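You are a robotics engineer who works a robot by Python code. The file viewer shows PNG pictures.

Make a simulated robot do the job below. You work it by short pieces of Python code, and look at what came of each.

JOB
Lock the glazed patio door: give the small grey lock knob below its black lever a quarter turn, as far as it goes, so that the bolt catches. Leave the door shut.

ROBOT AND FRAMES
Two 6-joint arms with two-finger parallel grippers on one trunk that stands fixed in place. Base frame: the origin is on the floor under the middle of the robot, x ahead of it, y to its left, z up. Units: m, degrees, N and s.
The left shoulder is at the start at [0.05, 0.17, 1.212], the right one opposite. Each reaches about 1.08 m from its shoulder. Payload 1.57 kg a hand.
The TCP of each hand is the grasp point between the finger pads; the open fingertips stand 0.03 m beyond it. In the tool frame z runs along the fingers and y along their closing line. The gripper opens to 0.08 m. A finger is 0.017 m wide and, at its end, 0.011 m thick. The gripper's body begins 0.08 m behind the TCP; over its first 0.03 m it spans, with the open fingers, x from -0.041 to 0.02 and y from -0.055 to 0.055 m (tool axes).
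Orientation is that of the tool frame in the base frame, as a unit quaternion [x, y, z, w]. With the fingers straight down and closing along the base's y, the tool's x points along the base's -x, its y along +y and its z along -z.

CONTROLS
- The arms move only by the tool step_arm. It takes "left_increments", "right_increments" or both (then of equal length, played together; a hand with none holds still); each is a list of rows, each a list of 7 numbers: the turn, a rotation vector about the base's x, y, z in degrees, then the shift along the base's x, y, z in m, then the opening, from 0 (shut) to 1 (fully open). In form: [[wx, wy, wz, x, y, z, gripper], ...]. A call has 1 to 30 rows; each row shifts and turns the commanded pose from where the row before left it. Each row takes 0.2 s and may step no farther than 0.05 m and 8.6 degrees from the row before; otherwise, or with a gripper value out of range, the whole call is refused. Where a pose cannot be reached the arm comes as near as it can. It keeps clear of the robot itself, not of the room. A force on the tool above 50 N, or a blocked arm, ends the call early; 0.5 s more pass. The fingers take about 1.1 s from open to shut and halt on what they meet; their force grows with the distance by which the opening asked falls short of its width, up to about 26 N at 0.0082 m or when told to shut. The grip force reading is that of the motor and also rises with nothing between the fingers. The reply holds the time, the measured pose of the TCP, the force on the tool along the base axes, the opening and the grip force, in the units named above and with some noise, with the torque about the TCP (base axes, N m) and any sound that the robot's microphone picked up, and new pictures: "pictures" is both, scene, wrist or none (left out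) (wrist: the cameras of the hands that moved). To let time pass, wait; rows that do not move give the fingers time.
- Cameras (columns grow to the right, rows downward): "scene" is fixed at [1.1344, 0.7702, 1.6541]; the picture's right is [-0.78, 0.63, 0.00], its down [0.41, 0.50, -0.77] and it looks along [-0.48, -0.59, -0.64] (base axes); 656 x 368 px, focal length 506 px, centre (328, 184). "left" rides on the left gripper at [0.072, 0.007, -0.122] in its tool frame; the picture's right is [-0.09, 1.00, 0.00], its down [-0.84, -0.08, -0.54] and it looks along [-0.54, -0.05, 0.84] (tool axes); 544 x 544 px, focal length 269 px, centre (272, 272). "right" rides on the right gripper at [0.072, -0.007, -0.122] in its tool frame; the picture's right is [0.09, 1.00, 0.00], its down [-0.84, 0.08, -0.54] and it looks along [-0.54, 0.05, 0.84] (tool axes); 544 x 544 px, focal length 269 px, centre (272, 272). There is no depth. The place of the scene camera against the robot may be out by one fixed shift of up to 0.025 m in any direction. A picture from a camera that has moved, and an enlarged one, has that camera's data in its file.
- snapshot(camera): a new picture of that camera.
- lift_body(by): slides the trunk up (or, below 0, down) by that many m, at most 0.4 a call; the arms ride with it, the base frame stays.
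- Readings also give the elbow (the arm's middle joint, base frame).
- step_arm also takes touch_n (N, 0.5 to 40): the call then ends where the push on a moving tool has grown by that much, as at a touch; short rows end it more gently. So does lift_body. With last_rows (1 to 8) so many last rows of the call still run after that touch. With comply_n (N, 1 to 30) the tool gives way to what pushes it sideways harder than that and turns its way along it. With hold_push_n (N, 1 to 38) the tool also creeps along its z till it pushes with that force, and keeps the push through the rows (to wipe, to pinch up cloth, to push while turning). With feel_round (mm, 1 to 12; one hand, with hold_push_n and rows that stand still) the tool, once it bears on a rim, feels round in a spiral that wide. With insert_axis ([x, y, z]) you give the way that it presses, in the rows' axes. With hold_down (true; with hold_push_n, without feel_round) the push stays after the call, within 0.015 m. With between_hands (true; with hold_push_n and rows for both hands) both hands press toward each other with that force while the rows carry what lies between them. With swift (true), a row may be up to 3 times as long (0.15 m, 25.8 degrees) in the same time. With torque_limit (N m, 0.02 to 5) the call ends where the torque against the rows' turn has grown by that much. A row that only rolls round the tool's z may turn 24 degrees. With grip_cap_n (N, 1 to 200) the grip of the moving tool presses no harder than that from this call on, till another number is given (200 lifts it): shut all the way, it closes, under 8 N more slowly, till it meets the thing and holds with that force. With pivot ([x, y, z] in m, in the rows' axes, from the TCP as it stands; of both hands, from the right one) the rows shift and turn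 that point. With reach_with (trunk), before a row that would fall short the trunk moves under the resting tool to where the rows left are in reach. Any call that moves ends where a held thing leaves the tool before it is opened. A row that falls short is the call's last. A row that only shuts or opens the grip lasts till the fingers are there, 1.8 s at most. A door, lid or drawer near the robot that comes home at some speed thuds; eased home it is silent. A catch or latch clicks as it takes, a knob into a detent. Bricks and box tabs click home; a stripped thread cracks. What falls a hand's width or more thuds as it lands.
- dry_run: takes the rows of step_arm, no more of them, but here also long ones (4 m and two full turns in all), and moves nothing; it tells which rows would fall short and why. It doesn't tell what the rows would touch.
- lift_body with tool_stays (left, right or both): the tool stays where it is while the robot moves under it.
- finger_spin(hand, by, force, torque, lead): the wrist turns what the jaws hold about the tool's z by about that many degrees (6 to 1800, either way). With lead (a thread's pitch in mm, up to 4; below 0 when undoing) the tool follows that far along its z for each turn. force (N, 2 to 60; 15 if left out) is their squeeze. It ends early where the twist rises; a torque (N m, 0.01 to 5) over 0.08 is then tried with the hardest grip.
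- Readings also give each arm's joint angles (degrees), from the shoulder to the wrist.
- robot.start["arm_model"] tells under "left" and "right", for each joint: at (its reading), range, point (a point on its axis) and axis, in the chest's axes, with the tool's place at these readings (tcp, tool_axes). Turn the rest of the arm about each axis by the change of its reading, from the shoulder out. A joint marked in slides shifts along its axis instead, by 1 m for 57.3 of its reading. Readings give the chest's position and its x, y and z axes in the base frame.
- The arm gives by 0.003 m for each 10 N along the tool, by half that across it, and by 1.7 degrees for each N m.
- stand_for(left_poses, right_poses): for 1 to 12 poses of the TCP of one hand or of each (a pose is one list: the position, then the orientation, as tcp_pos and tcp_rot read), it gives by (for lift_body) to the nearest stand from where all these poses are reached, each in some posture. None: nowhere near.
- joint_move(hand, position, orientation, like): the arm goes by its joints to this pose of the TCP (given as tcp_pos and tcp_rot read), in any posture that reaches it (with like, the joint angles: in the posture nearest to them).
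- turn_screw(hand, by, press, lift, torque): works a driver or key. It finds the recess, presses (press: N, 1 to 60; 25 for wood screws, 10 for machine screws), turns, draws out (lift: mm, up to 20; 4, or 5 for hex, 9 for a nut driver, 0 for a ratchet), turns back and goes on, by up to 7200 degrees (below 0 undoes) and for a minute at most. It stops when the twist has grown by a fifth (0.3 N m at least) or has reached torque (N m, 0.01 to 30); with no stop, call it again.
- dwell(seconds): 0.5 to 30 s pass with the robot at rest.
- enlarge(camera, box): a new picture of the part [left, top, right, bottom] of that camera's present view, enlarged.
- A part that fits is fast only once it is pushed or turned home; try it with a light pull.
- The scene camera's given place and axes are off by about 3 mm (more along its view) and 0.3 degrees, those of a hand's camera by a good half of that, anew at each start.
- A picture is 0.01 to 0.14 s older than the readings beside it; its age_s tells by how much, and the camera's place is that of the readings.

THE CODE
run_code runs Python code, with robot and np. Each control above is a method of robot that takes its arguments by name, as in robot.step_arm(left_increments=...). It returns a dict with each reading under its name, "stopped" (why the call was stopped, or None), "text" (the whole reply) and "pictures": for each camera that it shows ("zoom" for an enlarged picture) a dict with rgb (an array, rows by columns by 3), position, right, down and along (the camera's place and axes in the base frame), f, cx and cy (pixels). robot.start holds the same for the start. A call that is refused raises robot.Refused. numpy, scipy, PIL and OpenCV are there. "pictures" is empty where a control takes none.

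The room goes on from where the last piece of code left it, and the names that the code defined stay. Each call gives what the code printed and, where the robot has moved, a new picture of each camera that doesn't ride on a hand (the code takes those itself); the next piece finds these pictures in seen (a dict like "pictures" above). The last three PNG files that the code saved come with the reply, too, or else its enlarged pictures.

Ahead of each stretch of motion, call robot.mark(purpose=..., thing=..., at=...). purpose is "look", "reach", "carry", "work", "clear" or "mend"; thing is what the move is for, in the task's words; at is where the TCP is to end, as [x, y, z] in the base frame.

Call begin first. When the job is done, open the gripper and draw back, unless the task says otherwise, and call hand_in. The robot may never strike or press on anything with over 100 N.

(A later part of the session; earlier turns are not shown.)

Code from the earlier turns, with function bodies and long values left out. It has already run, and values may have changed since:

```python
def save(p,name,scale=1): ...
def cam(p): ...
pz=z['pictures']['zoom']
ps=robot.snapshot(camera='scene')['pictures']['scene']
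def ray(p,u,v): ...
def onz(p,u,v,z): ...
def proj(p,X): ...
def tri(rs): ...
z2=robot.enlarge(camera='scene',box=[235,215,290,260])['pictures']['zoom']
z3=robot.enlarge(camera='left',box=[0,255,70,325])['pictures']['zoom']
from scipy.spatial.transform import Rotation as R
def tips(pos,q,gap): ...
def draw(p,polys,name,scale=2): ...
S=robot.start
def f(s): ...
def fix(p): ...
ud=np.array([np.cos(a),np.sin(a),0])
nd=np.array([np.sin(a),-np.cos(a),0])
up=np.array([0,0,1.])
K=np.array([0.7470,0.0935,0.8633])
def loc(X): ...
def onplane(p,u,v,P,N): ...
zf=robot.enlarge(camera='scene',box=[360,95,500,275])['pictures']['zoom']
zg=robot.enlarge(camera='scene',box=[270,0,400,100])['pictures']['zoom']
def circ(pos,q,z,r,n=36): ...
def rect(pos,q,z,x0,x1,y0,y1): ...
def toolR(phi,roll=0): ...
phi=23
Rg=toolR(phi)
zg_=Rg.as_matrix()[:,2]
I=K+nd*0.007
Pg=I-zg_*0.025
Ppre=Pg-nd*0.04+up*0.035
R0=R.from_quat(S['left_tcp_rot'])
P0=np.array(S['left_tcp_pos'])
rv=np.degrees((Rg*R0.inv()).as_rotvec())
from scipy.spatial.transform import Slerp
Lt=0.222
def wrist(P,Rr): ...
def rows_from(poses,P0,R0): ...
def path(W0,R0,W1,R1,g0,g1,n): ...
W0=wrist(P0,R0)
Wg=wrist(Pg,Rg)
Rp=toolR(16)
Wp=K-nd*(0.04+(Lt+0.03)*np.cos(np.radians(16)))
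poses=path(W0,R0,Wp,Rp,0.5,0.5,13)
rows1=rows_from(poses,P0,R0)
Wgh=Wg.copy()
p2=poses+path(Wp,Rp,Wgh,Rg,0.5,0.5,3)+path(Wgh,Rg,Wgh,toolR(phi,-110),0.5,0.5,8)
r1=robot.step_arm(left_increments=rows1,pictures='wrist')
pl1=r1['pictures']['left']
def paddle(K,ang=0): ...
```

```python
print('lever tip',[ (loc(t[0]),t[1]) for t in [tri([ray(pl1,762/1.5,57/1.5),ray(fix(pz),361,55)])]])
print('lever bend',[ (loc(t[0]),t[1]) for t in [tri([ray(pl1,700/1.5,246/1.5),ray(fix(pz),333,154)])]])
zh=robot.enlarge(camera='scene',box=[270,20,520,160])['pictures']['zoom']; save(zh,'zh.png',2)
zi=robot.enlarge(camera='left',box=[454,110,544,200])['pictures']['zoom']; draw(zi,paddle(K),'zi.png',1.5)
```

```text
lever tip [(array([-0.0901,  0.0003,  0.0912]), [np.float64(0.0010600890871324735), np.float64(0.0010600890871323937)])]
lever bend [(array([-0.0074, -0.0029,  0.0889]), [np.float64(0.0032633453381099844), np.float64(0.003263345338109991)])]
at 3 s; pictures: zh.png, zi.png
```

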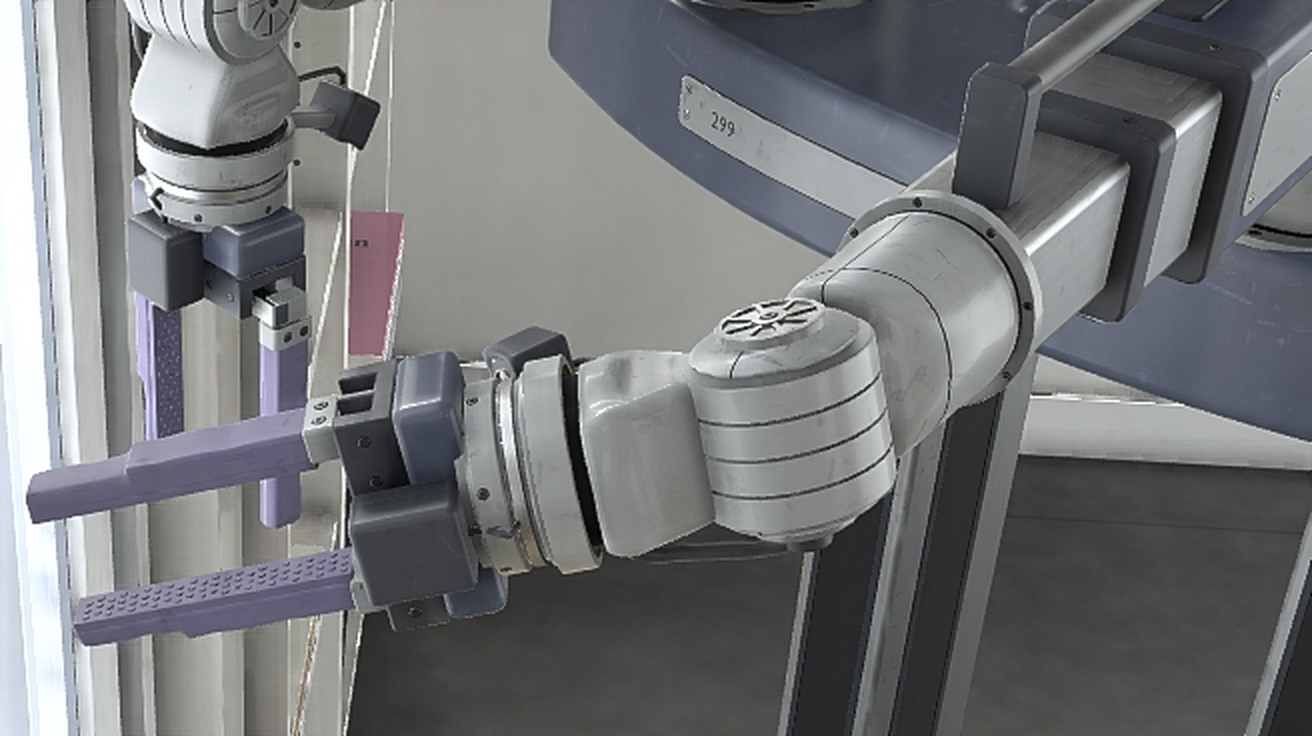

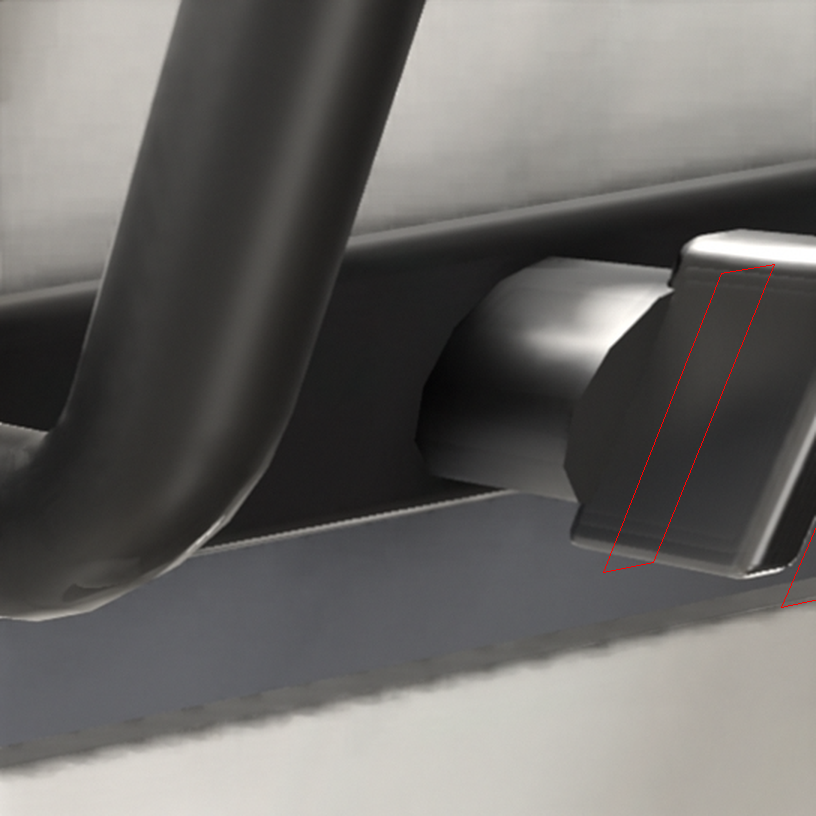

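```python
for nm,a_,b_,c_ in [('outer near top',(168,460),(740,367),(745,574)),('inner near top',(120,563),(605,355),(571,541))]:
    t=tri([ray(z3,a_[0]/1.5,a_[1]/1.5),ray(fix(z2),b_[0]/2,b_[1]/2),ray(zi,c_[0]/1.5,c_[1]/1.5)]); print(nm,loc(t[0]),np.round(t[1],4))
r2=robot.lift_body(by=-0.25,touch_n=6)
print(r2['text'])
pl2=robot.snapshot(camera='left')['pictures']['left']; draw(pl2,paddle(K),'l2.png',1.5)
c=proj(pl2,K+nd*0.01)
zj=robot.enlarge(camera='left',box=[int(c[0]-50),int(c[1]-50),int(c[0]+50),int(c[1]+50)])['pictures']['zoom']; draw(zj,paddle(K),'zj.png',1.5)
zk=robot.enlarge(camera='scene',box=[235,170,435,282])['pictures']['zoom']; draw(fix(zk),paddle(K)+tips(r2['left_tcp_pos'],r2['left_tcp_rot'],0.04),'zk.png',2)
```

```text
outer near top [ 0.0138 -0.0027  0.0019] [0.0027 0.0021 0.0027]
inner near top [ 0.0134 -0.0203  0.0021] [0.0026 0.0019 0.0027]
time: 19.4
left_tcp_pos: [0.6982, 0.1416, 0.9017]
left_tcp_rot: [-0.31, 0.736, -0.554, 0.235]
left_contact_force: [0.0, 0.8, 0.4]
left_wrist_torque: [0.01, -0.01, 0.01]
left_finger_gap: 0.0401
left_gripper_force: 0.0
left_joint angles: [13.4, 0.0, 2.4, 3.9, 71.3, -59.0, 9.9]
left_elbow: [0.4498, 0.2625, 0.9609]
right_tcp_pos: [0.4676, -0.114, 0.7419]
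right_tcp_rot: [0.0, 1.0, 0.0, 0.0]
right_contact_force: [-0.6, -0.3, -0.2]
right_wrist_torque: [-0.01, 0.0, 0.03]
right_finger_gap: 0.0798
right_gripper_force: 0.1
right_joint angles: [-7.4, 0.0, 0.6, 0.6, 0.0, -90.0, 7.4]
right_elbow: [0.3682, -0.1293, 0.9612]
trunk travel left (down, up): [-0.467, 0.503]
chest position: [0.0001, -0.0001, 0.9615]
chest axes: [[1.0, 0.0, -0.0002], [0.0, 1.0, -0.0002], [0.0002, 0.0002, 1.0]]
at 19 s; pictures: scene, l2.png, zj.png, zk.png
```

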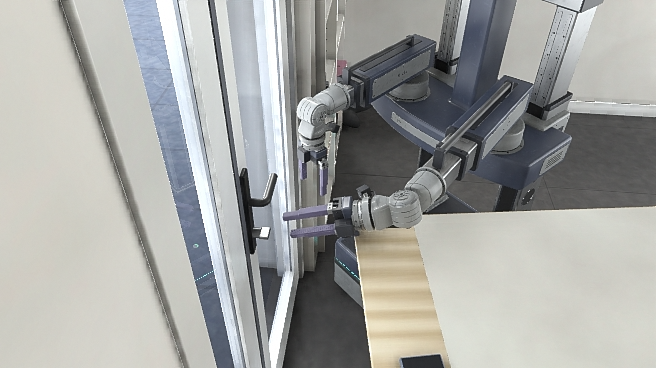

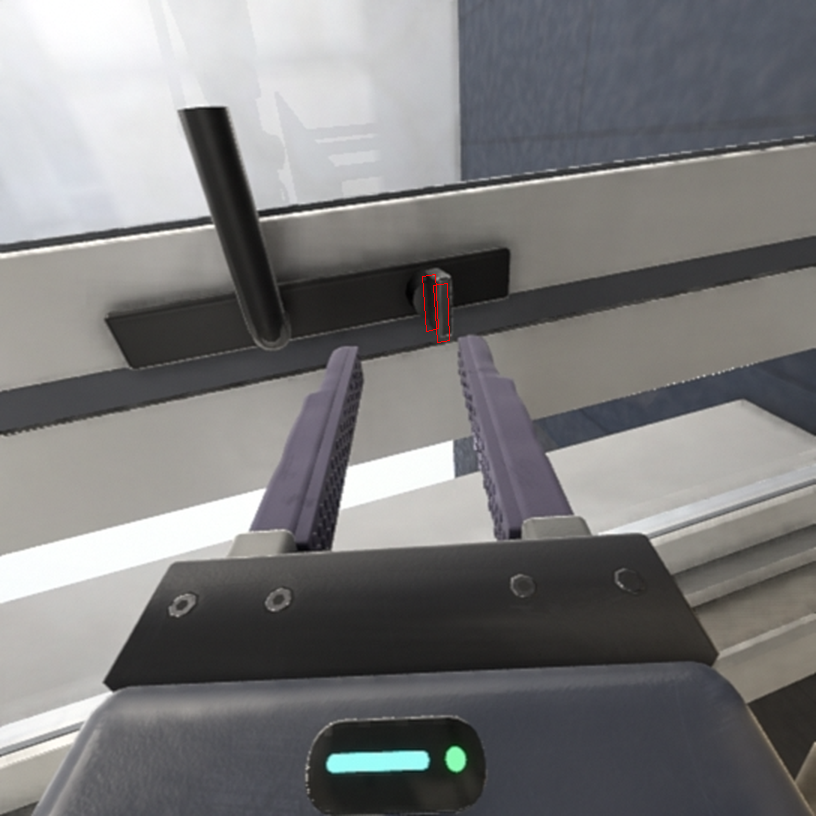

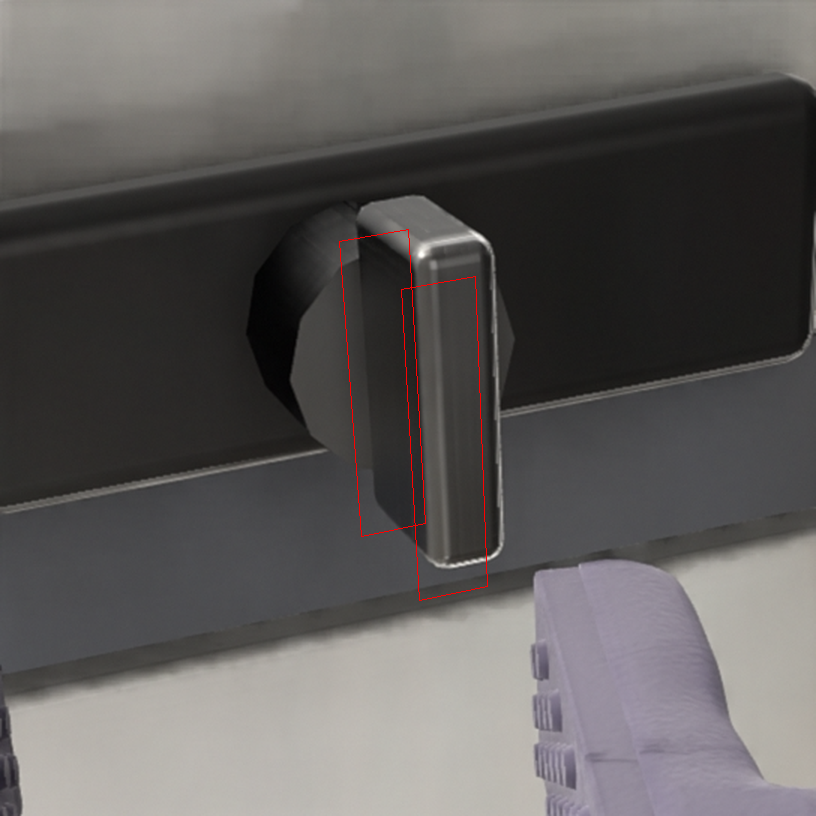

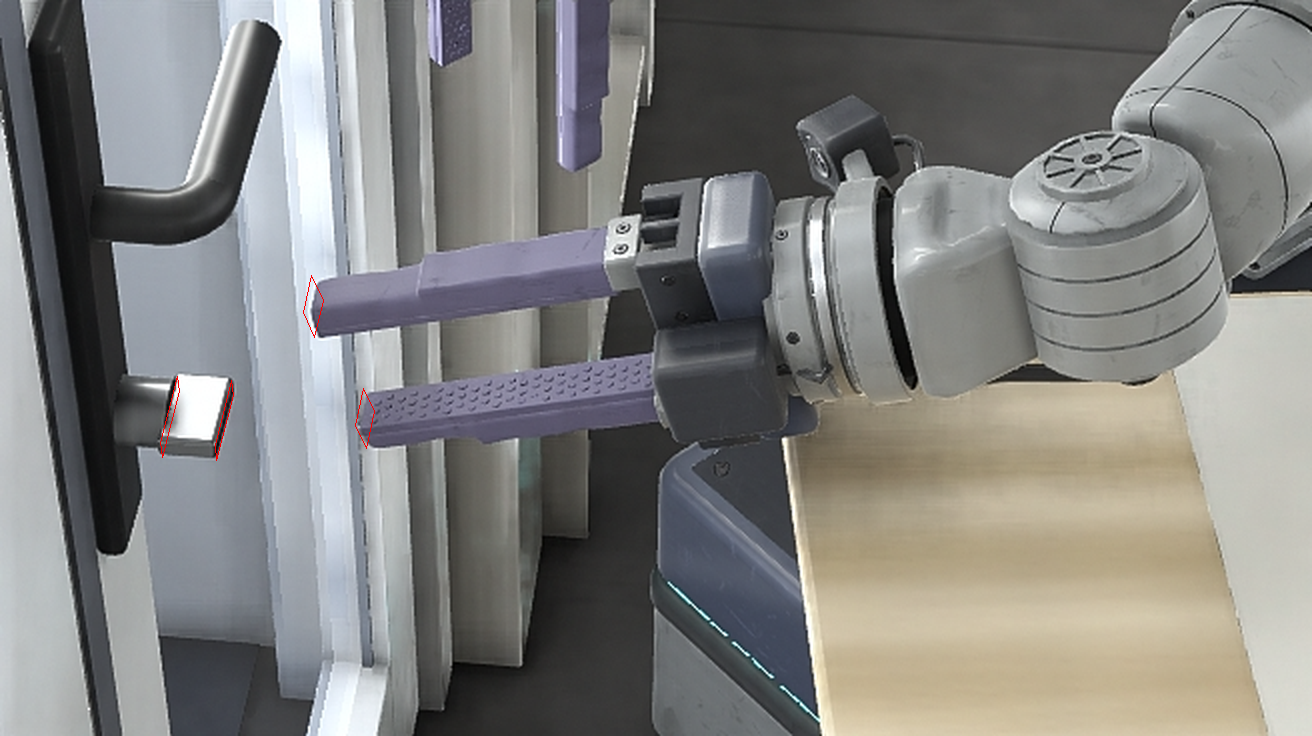

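```python
zm=robot.enlarge(camera='left',box=[200,160,360,320])['pictures']['zoom']
tp=tips(r2['left_tcp_pos'],r2['left_tcp_rot'],0.0401)
draw(zm,tp,'zm.png',2)
print([[ (proj(zm,X)*2).round(0) for X in t[:2]] for t in tp])
zn=robot.enlarge(camera='scene',box=[245,200,325,245])['pictures']['zoom']; draw(fix(zn),tp,'zn.png',2)
print([[ (proj(fix(zn),X)*2).round(0) for X in t[:2]] for t in tp])
print(r2['left_tcp_pos'],r2['left_tcp_rot'])
```

```text
[[array([277., 637.]), array([248., 470.])], [array([706., 602.]), array([700., 431.])]]
[[array([623., 349.]), array([644., 256.])], [array([725., 569.]), array([744., 476.])]]
[0.6982, 0.1416, 0.9017] [-0.31, 0.736, -0.554, 0.235]
at 19 s; pictures: zm.png, zn.png
```

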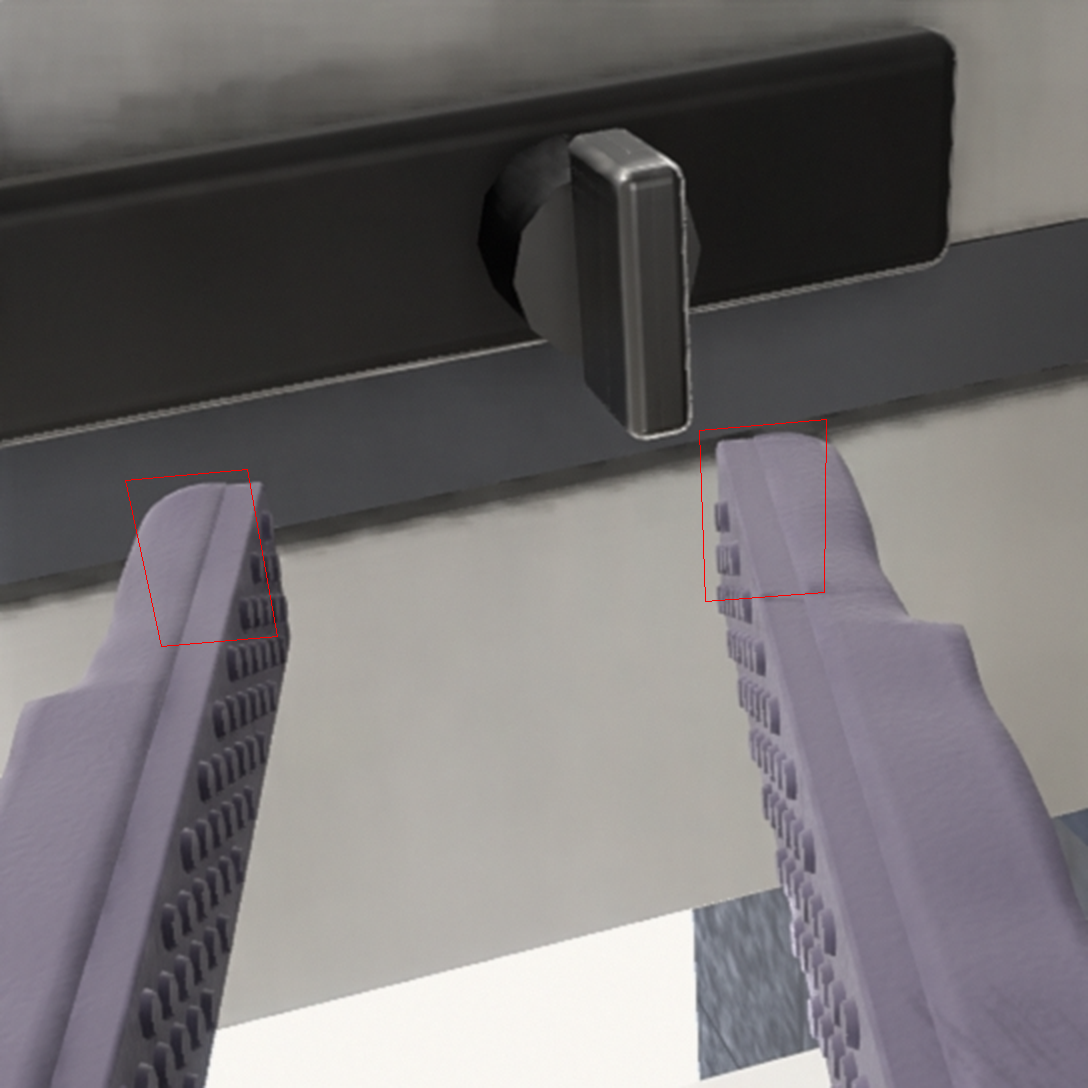

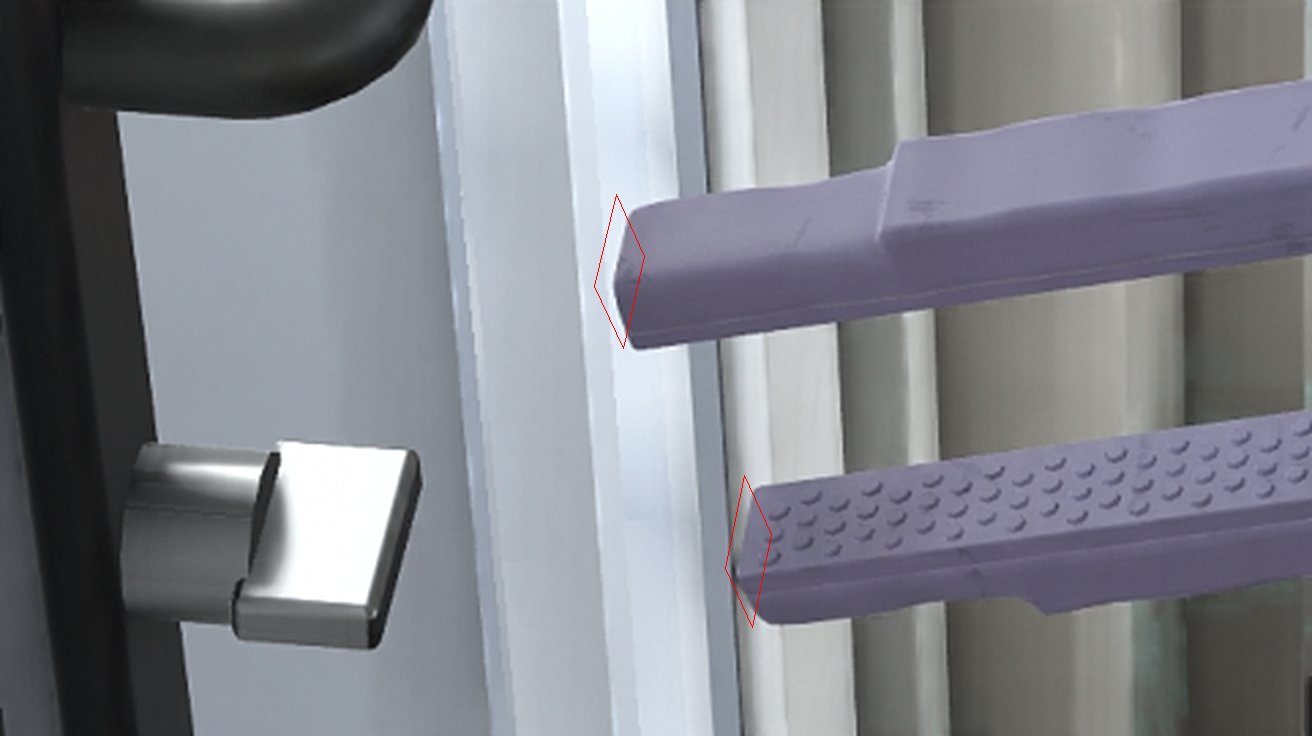

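```python
t=tri([ray(zm,(657-15)/2,(301-12)/2),ray(fix(zn),(396-11)/2,(550-7)/2)]); print(loc(t[0]),t[1]); K2=t[0]
# plate corners from the two hand views
for a_,b_ in [((551,237),(107,316)),((549,287),(130,368))]:
    t=tri([ray(pl1,a_[0]/1.5,a_[1]/1.5),ray(pl2,b_[0]/1.5,b_[1]/1.5)]); print('plate top',loc(t[0]),np.round(t[1],4))
t=tri([ray(pl1,762/1.5,57/1.5),ray(pl2,204/1.5,108/1.5)]); print('lever tip',loc(t[0]),np.round(t[1],4))
Pc=np.array(r2['left_tcp_pos']); Rc=R.from_quat(r2['left_tcp_rot']); Wc=wrist(Pc,Rc)
I=K2+nd*0.007
phi=np.degrees(np.arcsin((Wc[2]-I[2])/(Lt+0.0245))); Rg=toolR(phi); Pg=I-Rg.as_matrix()[:,2]*0.0245; Wg=wrist(Pg,Rg)
print(phi,Pg,Wg,Wc)
sl=Slerp([0,1],R.concatenate([Rc,Rg])); poses2=[]
for tt,tr_ in [(0.15,0.22),(0.36,0.52),(0.58,0.8),(0.77,0.96),(0.91,1),(1,1)]:
    Rr=sl(tr_); poses2.append((Wc+(Wg-Wc)*tt+Rr.as_matrix()[:,2]*Lt,Rr,0.42))
for P,Rr,g in poses2:
    print('low tip',loc(P+Rr.apply([0,0.0168,0.03])),'up tip out',loc(P+Rr.apply([0,-0.028,0.03])),'body',loc(P+Rr.apply([0,0.042,-0.115])),'ring',loc(P+Rr.apply([0,0.037,-0.145])))
rows2=rows_from(poses2,Pc,Rc)
print(robot.dry_run(left_increments=rows2)['text'])
```

```text
[-0.0041 -0.0028 -0.0014] [np.float64(0.0004925163160420719), np.float64(0.0004925163160420643)]
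plate top [-0.0164 -0.0453  0.1619] [0.001 0.001]
plate top [ 0.0123 -0.0418  0.1624] [0.0001 0.0001]
lever tip [-0.091  -0.0073  0.0837] [0.0001 0.0001]
24.18654147222333 [0.73514981 0.09939461 0.87194392] [0.59021342 0.24083211 0.96289927] [0.54514356 0.2903023  0.96289927]
low tip [-0.0003  0.0371  0.0066] up tip out [-0.0003  0.0234  0.0492] body [-0.0005  0.1829  0.0269] ring [-0.0005  0.2099  0.0408]
low tip [-0.0013  0.0273 -0.0034] up tip out [-0.0013  0.0118  0.0386] body [-0.0014  0.172   0.0231] ring [-0.0014  0.1984  0.0382]
low tip [-0.0023  0.0169 -0.0126] up tip out [-0.0023 -0.0003  0.0288] body [-0.0023  0.1605  0.0198] ring [-0.0024  0.1862  0.0359]
low tip [-0.0031  0.0068 -0.0177] up tip out [-0.0031 -0.0113  0.0233] body [-0.0031  0.1496  0.0179] ring [-0.0031  0.175   0.0346]
low tip [-0.0037 -0.0019 -0.019 ] up tip out [-0.0037 -0.0202  0.0219] body [-0.0037  0.1407  0.0174] ring [-0.0037  0.166   0.0343]
low tip [-0.0041 -0.0079 -0.019 ] up tip out [-0.0041 -0.0262  0.0219] body [-0.0041  0.1347  0.0174] ring [-0.0041  0.16    0.0343]
every row is in reach
at 19 s; pictures: scene
```

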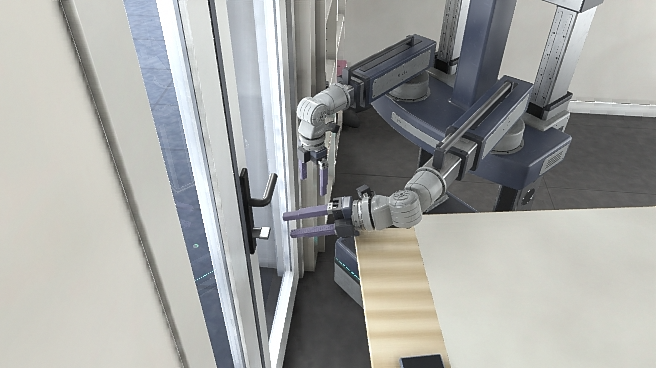

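```python
I=K2+nd*0.0065; so=0.026
phi=np.degrees(np.arcsin((Wc[2]-I[2])/(Lt+so))); Rg=toolR(phi); Pg=I-Rg.as_matrix()[:,2]*so; Wg=wrist(Pg,Rg)
sl=Slerp([0,1],R.concatenate([Rc,Rg])); poses2=[]
for tt,tr_ in [(0.17,0.22),(0.38,0.52),(0.6,0.8),(0.78,0.96),(0.91,1),(1,1)]:
    Rr=sl(tr_); poses2.append((Wc+(Wg-Wc)*tt+Rr.as_matrix()[:,2]*Lt,Rr,0.38))
rows2=rows_from(poses2,Pc,Rc)
robot.mark(purpose='reach',thing='small grey lock knob',at=[float(x) for x in Pg])
r3=robot.step_arm(left_increments=rows2,touch_n=5)
print(r3['text']); print(K2,Pg,Rg.as_quat())
def look(r,ang=0,tag=''):
    tp=tips(r['left_tcp_pos'],r['left_tcp_rot'],r['left_finger_gap'])
    a=robot.enlarge(camera='left',box=[200,160,360,320])['pictures']['zoom']; draw(a,tp+paddle(K2,ang),'hand'+tag+'.png',2)
    b=robot.enlarge(camera='scene',box=[235,208,315,253])['pictures']['zoom']; save(b,'scn'+tag+'.png',2)
    return a,b
a3,b3=look(r3)
```

```text
time: 22.8
left_tcp_pos: [0.734, 0.1002, 0.8721]
left_tcp_rot: [-0.325, 0.772, -0.503, 0.212]
left_contact_force: [0.0, 0.0, 0.4]
left_wrist_torque: [-0.01, 0.0, 0.05]
left_finger_gap: 0.0302
left_gripper_force: 0.0
left_joint angles: [7.5, 0.0, 3.4, 4.9, 60.6, -55.4, 17.6]
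left_elbow: [0.4882, 0.2271, 0.9616]
right_tcp_pos: [0.4676, -0.1141, 0.742]
right_tcp_rot: [0.0, 1.0, 0.0, 0.0]
right_contact_force: [-0.6, 0.1, -0.4]
right_wrist_torque: [0.0, 0.0, -0.05]
right_finger_gap: 0.0798
right_gripper_force: 0.1
right_joint angles: [-7.4, 0.0, 0.6, 0.6, 0.0, -90.0, 7.4]
right_elbow: [0.3682, -0.1293, 0.9612]
left joints allow a turn about the tool's z of: [190.0, -150.0]
trunk travel left (down, up): [-0.467, 0.503]
chest position: [0.0001, -0.0002, 0.9616]
chest axes: [[1.0, 0.0, -0.0003], [0.0, 1.0, -0.0001], [0.0003, 0.0001, 1.0]]
[0.7461352  0.08867442 0.86190605] [0.73379203 0.10071961 0.87249405] [-0.32572967  0.77299129 -0.50168926  0.2114061 ]
at 23 s; pictures: scene, hand.png, scn.png
```

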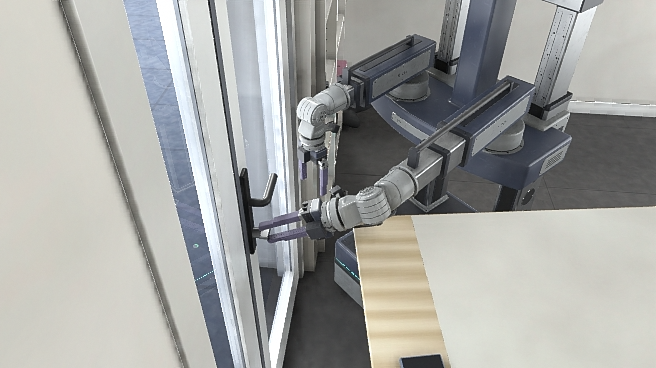

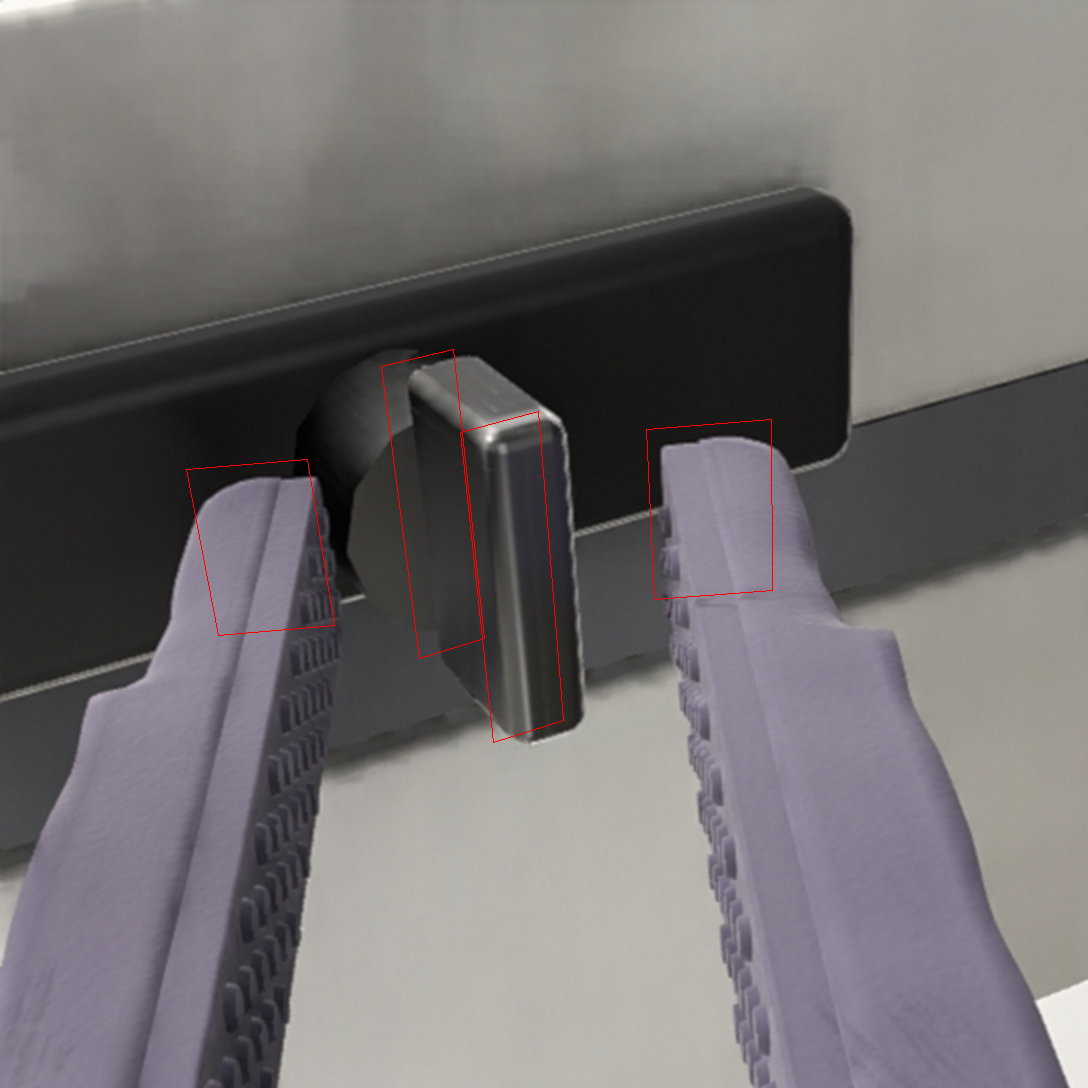

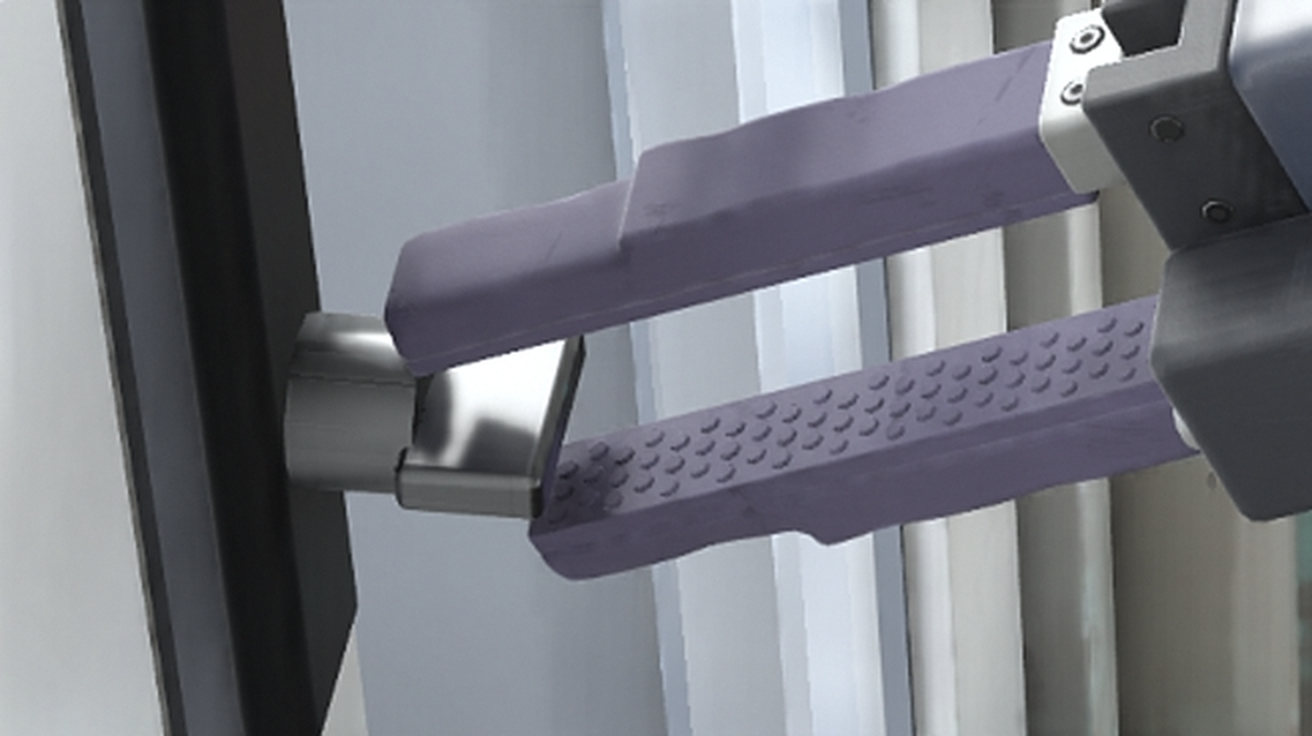

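```python
def brief(r):
    print(r['stopped']); print('\n'.join(l for l in r['text'].split('\n') if not l.startswith(('right','chest','trunk'))))
d=-ud*0.0006
r4=robot.step_arm(left_increments=[[0,0,0,float(d[0]),float(d[1]),0,0.25],[0,0,0,0,0,0,0],[0,0,0,0,0,0,0],[0,0,0,0,0,0,0]])
brief(r4); a4,b4=look(r4)
```

```text
None
time: 24.4
left_tcp_pos: [0.7326, 0.1013, 0.8748]
left_tcp_rot: [-0.326, 0.768, -0.508, 0.215]
left_contact_force: [0.0, -0.6, 1.6]
left_mean force: [-1.15, -0.09, 2.22]
left_wrist_torque: [-0.29, -0.3, 0.0]
left_finger_gap: 0.0198
left_gripper_force: 25.9
left_joint angles: [7.6, 0.0, 3.3, 4.8, 61.4, -55.3, 17.3]
left_elbow: [0.4863, 0.2268, 0.9618]
left joints allow a turn about the tool's z of: [190.0, -150.0]
at 24 s; pictures: scene, hand.png, scn.png
```

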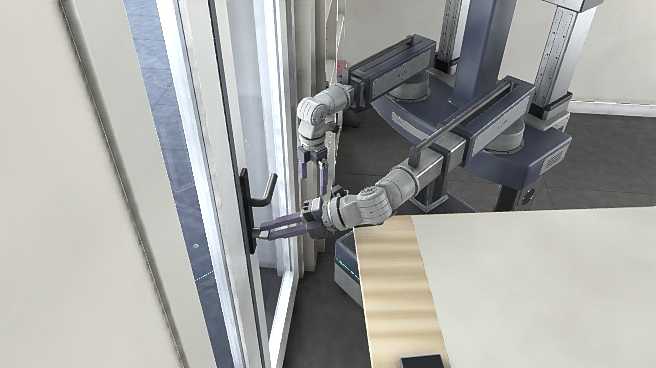

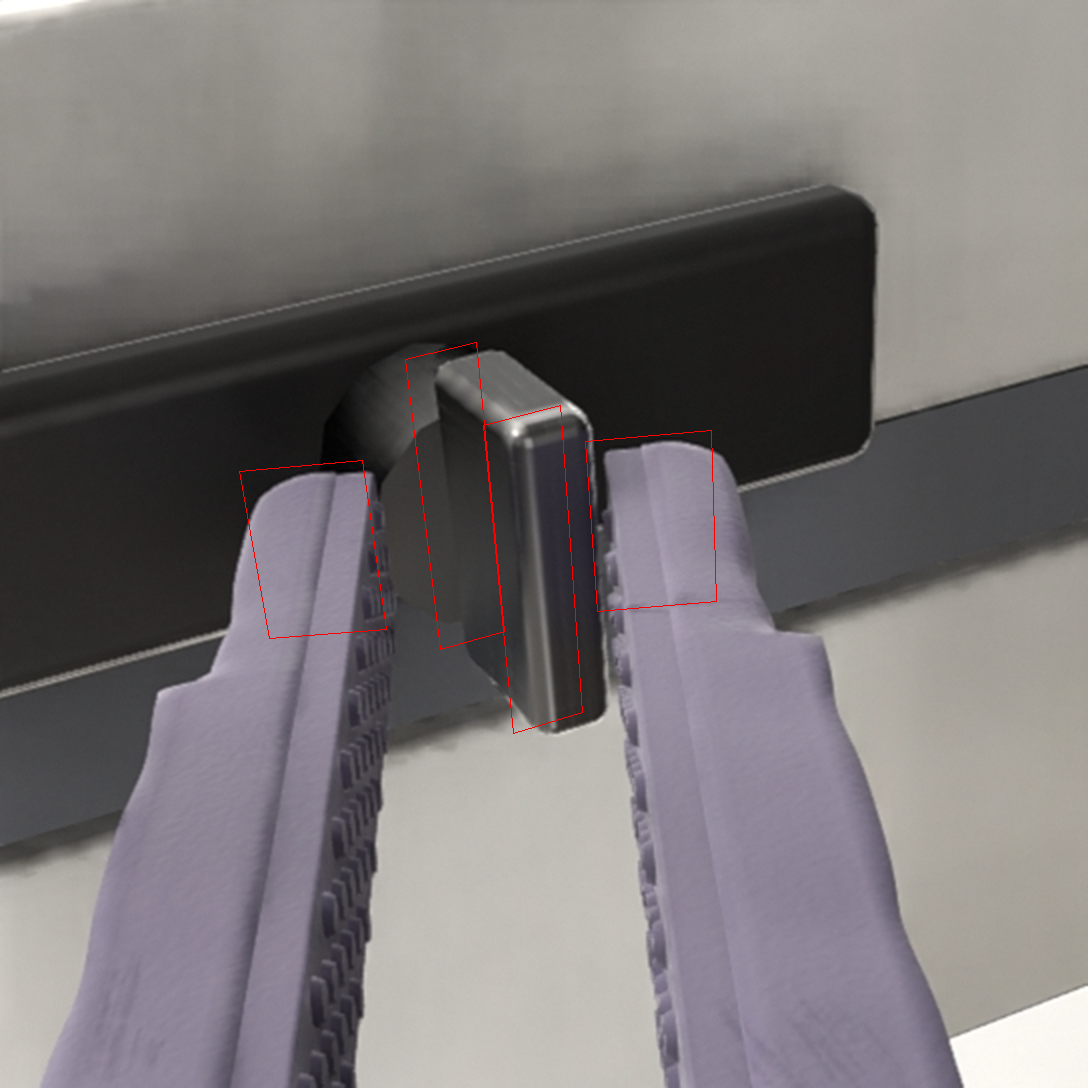

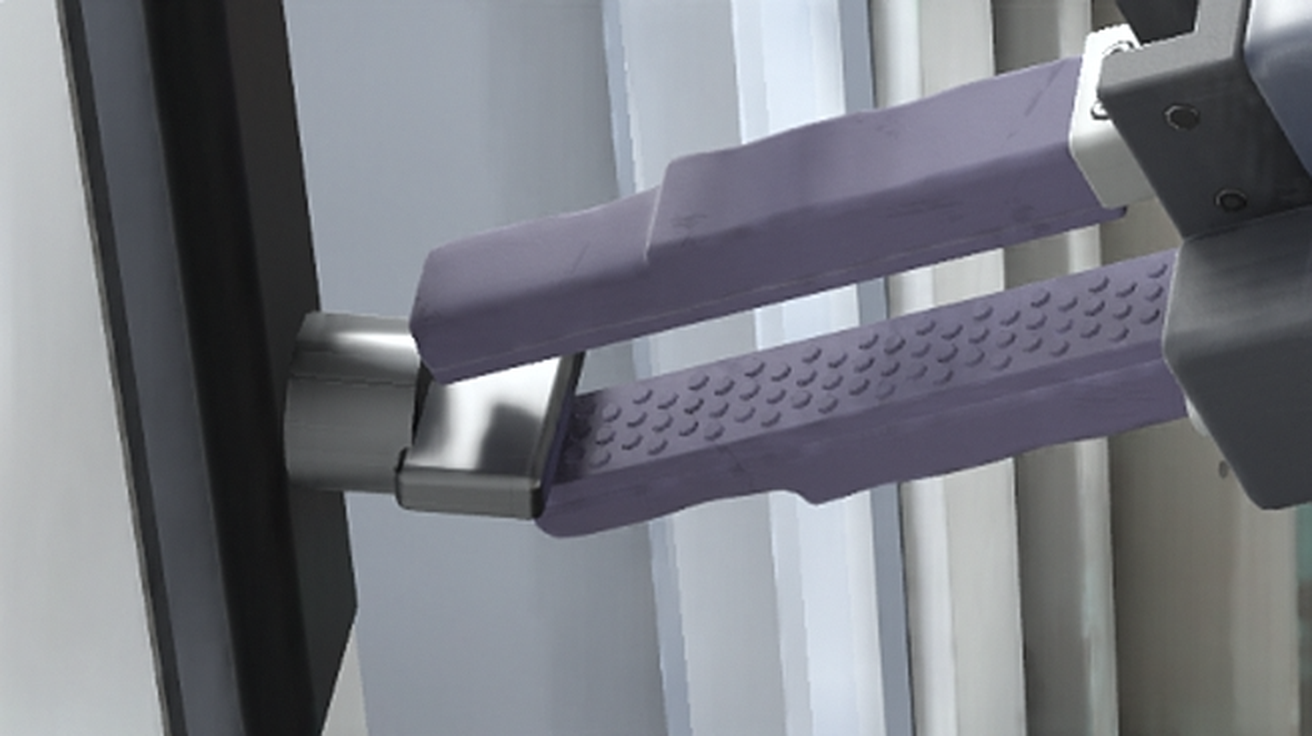

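```python
d=-nd*0.003
robot.mark(purpose='mend',thing='small grey lock knob',at=[float(x) for x in Pg+d])
r5=robot.step_arm(left_increments=[[0,0,0,float(d[0]),float(d[1]),0,0.2],[0,0,0,0,0,0,0.2],[0,0,0,0,0,0,0],[0,0,0,0,0,0,0],[0,0,0,0,0,0,0]])
brief(r5); a5,b5=look(r5)
```

```text
stopped in row 3 (left hand): the held thing left the tool; the commanded pose is now the measured one
time: 25.4
left_tcp_pos: [0.7312, 0.1033, 0.8716]
left_tcp_rot: [-0.326, 0.772, -0.503, 0.212]
left_contact_force: [-1.8, 1.6, 1.1]
left_mean force: [-1.85, 1.83, 0.98]
left_wrist_torque: [-0.05, -0.11, -0.05]
left_finger_gap: 0.0099
left_gripper_force: 26.3
left_joint angles: [7.8, 0.0, 3.3, 4.8, 60.7, -55.8, 17.6]
left_elbow: [0.4839, 0.2274, 0.9615]
left joints allow a turn about the tool's z of: [190.0, -150.0]
stopped in row 3 (left hand): the held thing left the tool; the commanded pose is now the measured one
at 25 s; pictures: scene, hand.png, scn.png
```

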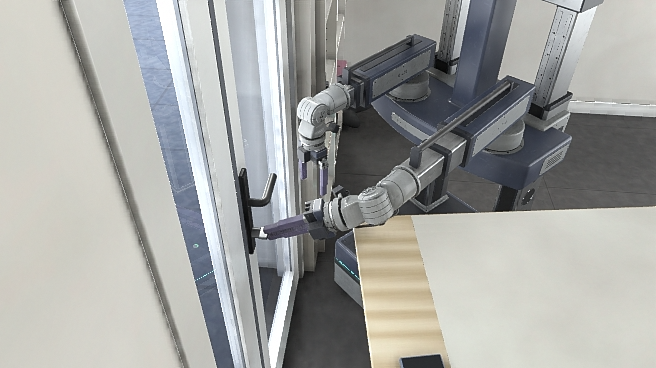

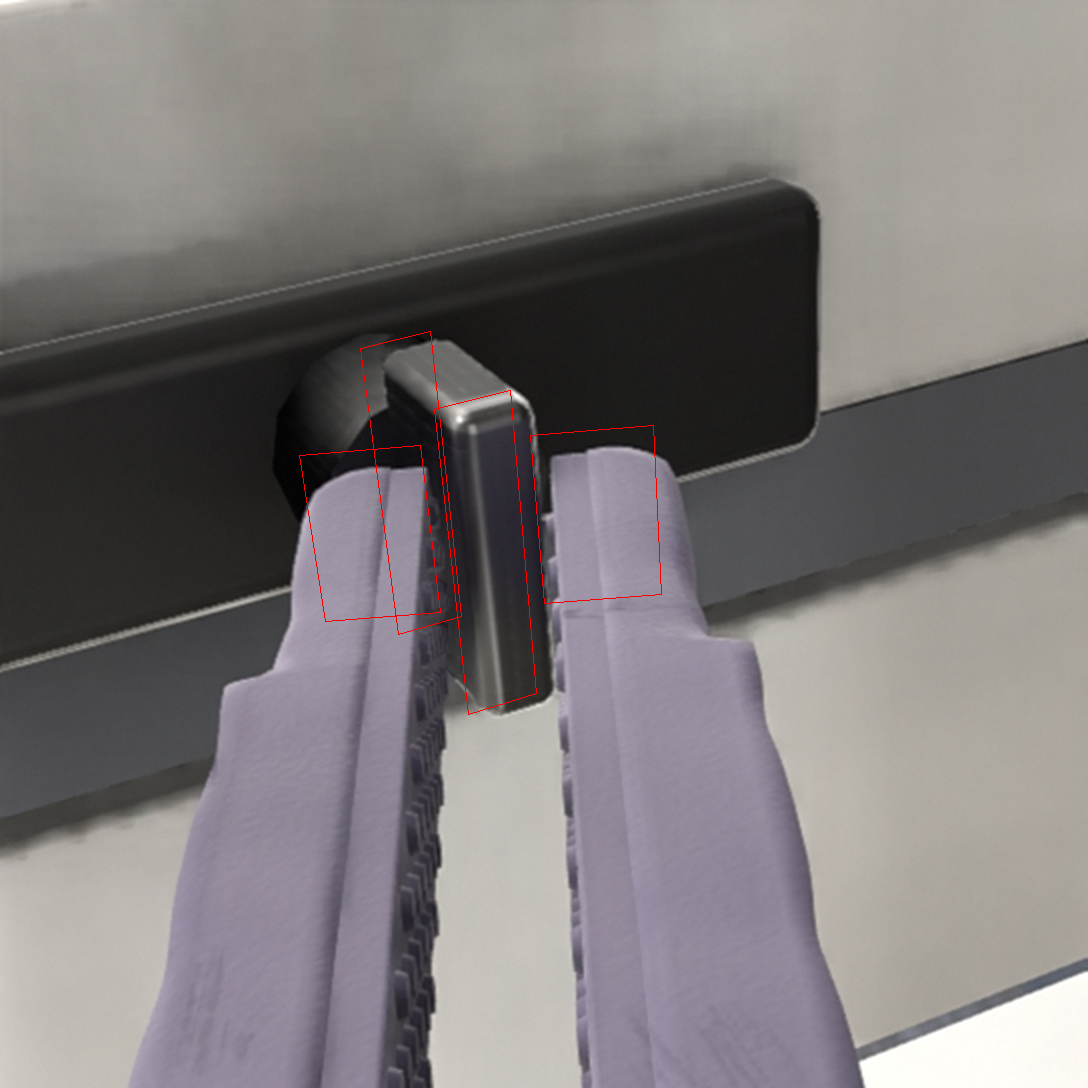

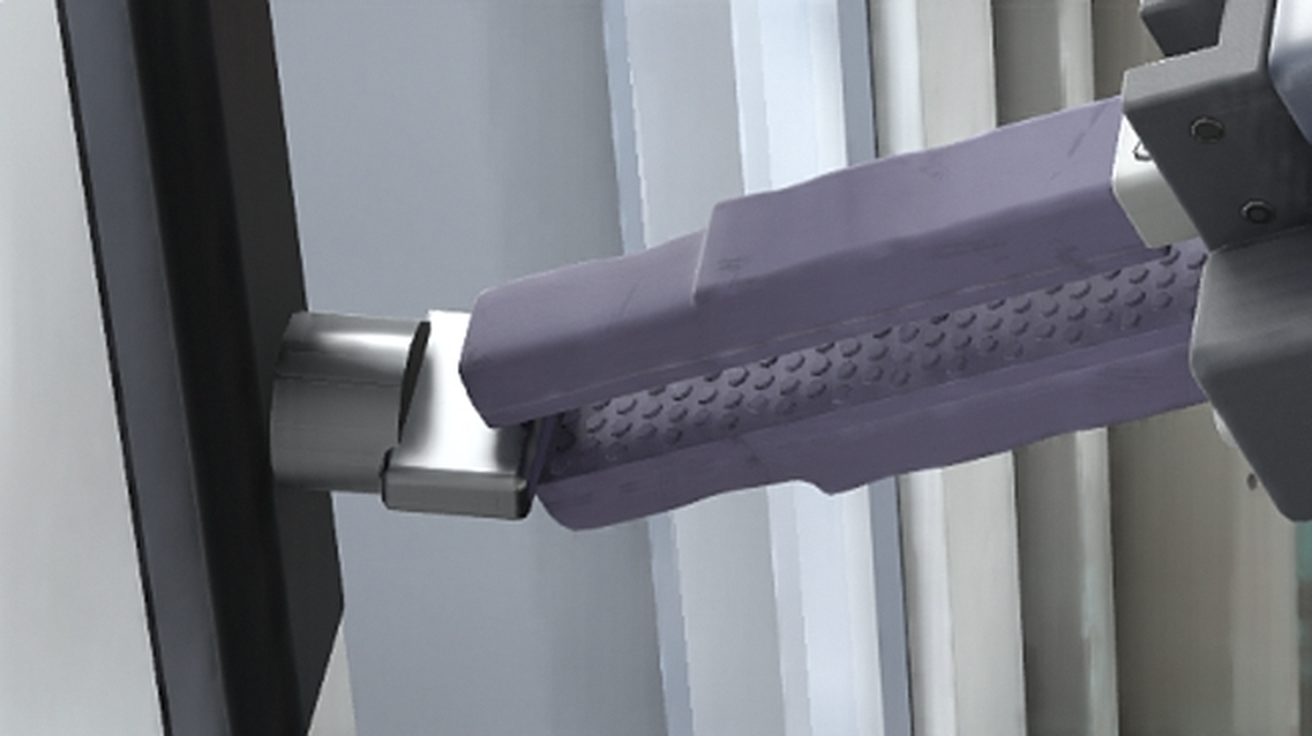

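```python
def rel(r,a,b,tipA,padA,tipB,padB):
    P=np.array(r['left_tcp_pos']); Rr=R.from_quat(r['left_tcp_rot'])
    oa=np.array(tipA)/2-proj(a,P+Rr.apply([.0085,0,.03])); ob=np.array(tipB)/2-proj(fix(b),P+Rr.apply([-.0085,0,.03]))
    X,e=tri([ray(a,*(np.array(padA)/2-oa)),ray(fix(b),*(np.array(padB)/2-ob))])
    d=P+Rr.apply([0,0,.03])-X
    print('tip mid rel. to paddle face (l,o,u) mm',np.round(1000*np.array([d@ud,-d@nd,d[2]]),1),np.round(e,4),X.round(4))
rel(r5,a5,b5,(490,462.5),(505,558),(515,456),(546,419))
rel(r4,a4,b4,(490,463),(558,574),(483,442),(560,419))
rel(r3,a3,b3,(490,462),(533,583),(472,456),(560,419))
zw=robot.enlarge(camera='scene',box=[190,60,330,360])['pictures']['zoom']; save(zw,'zw.png',2)
pl5=robot.snapshot(camera='left')['pictures']['left']; save(pl5,'l5.png',1.5)
```

```text
tip mid rel. to paddle face (l,o,u) mm [-0.5 -2.3  0.2] [0.0007 0.0007] [0.7496 0.0861 0.8593]
tip mid rel. to paddle face (l,o,u) mm [-0.1 -8.1  2.8] [0.0006 0.0006] [0.7467 0.0878 0.8603]
tip mid rel. to paddle face (l,o,u) mm [ 0.1 -9.6 -0.1] [0.0009 0.0009] [0.7467 0.0877 0.8601]
at 25 s; pictures: zw.png, l5.png
```

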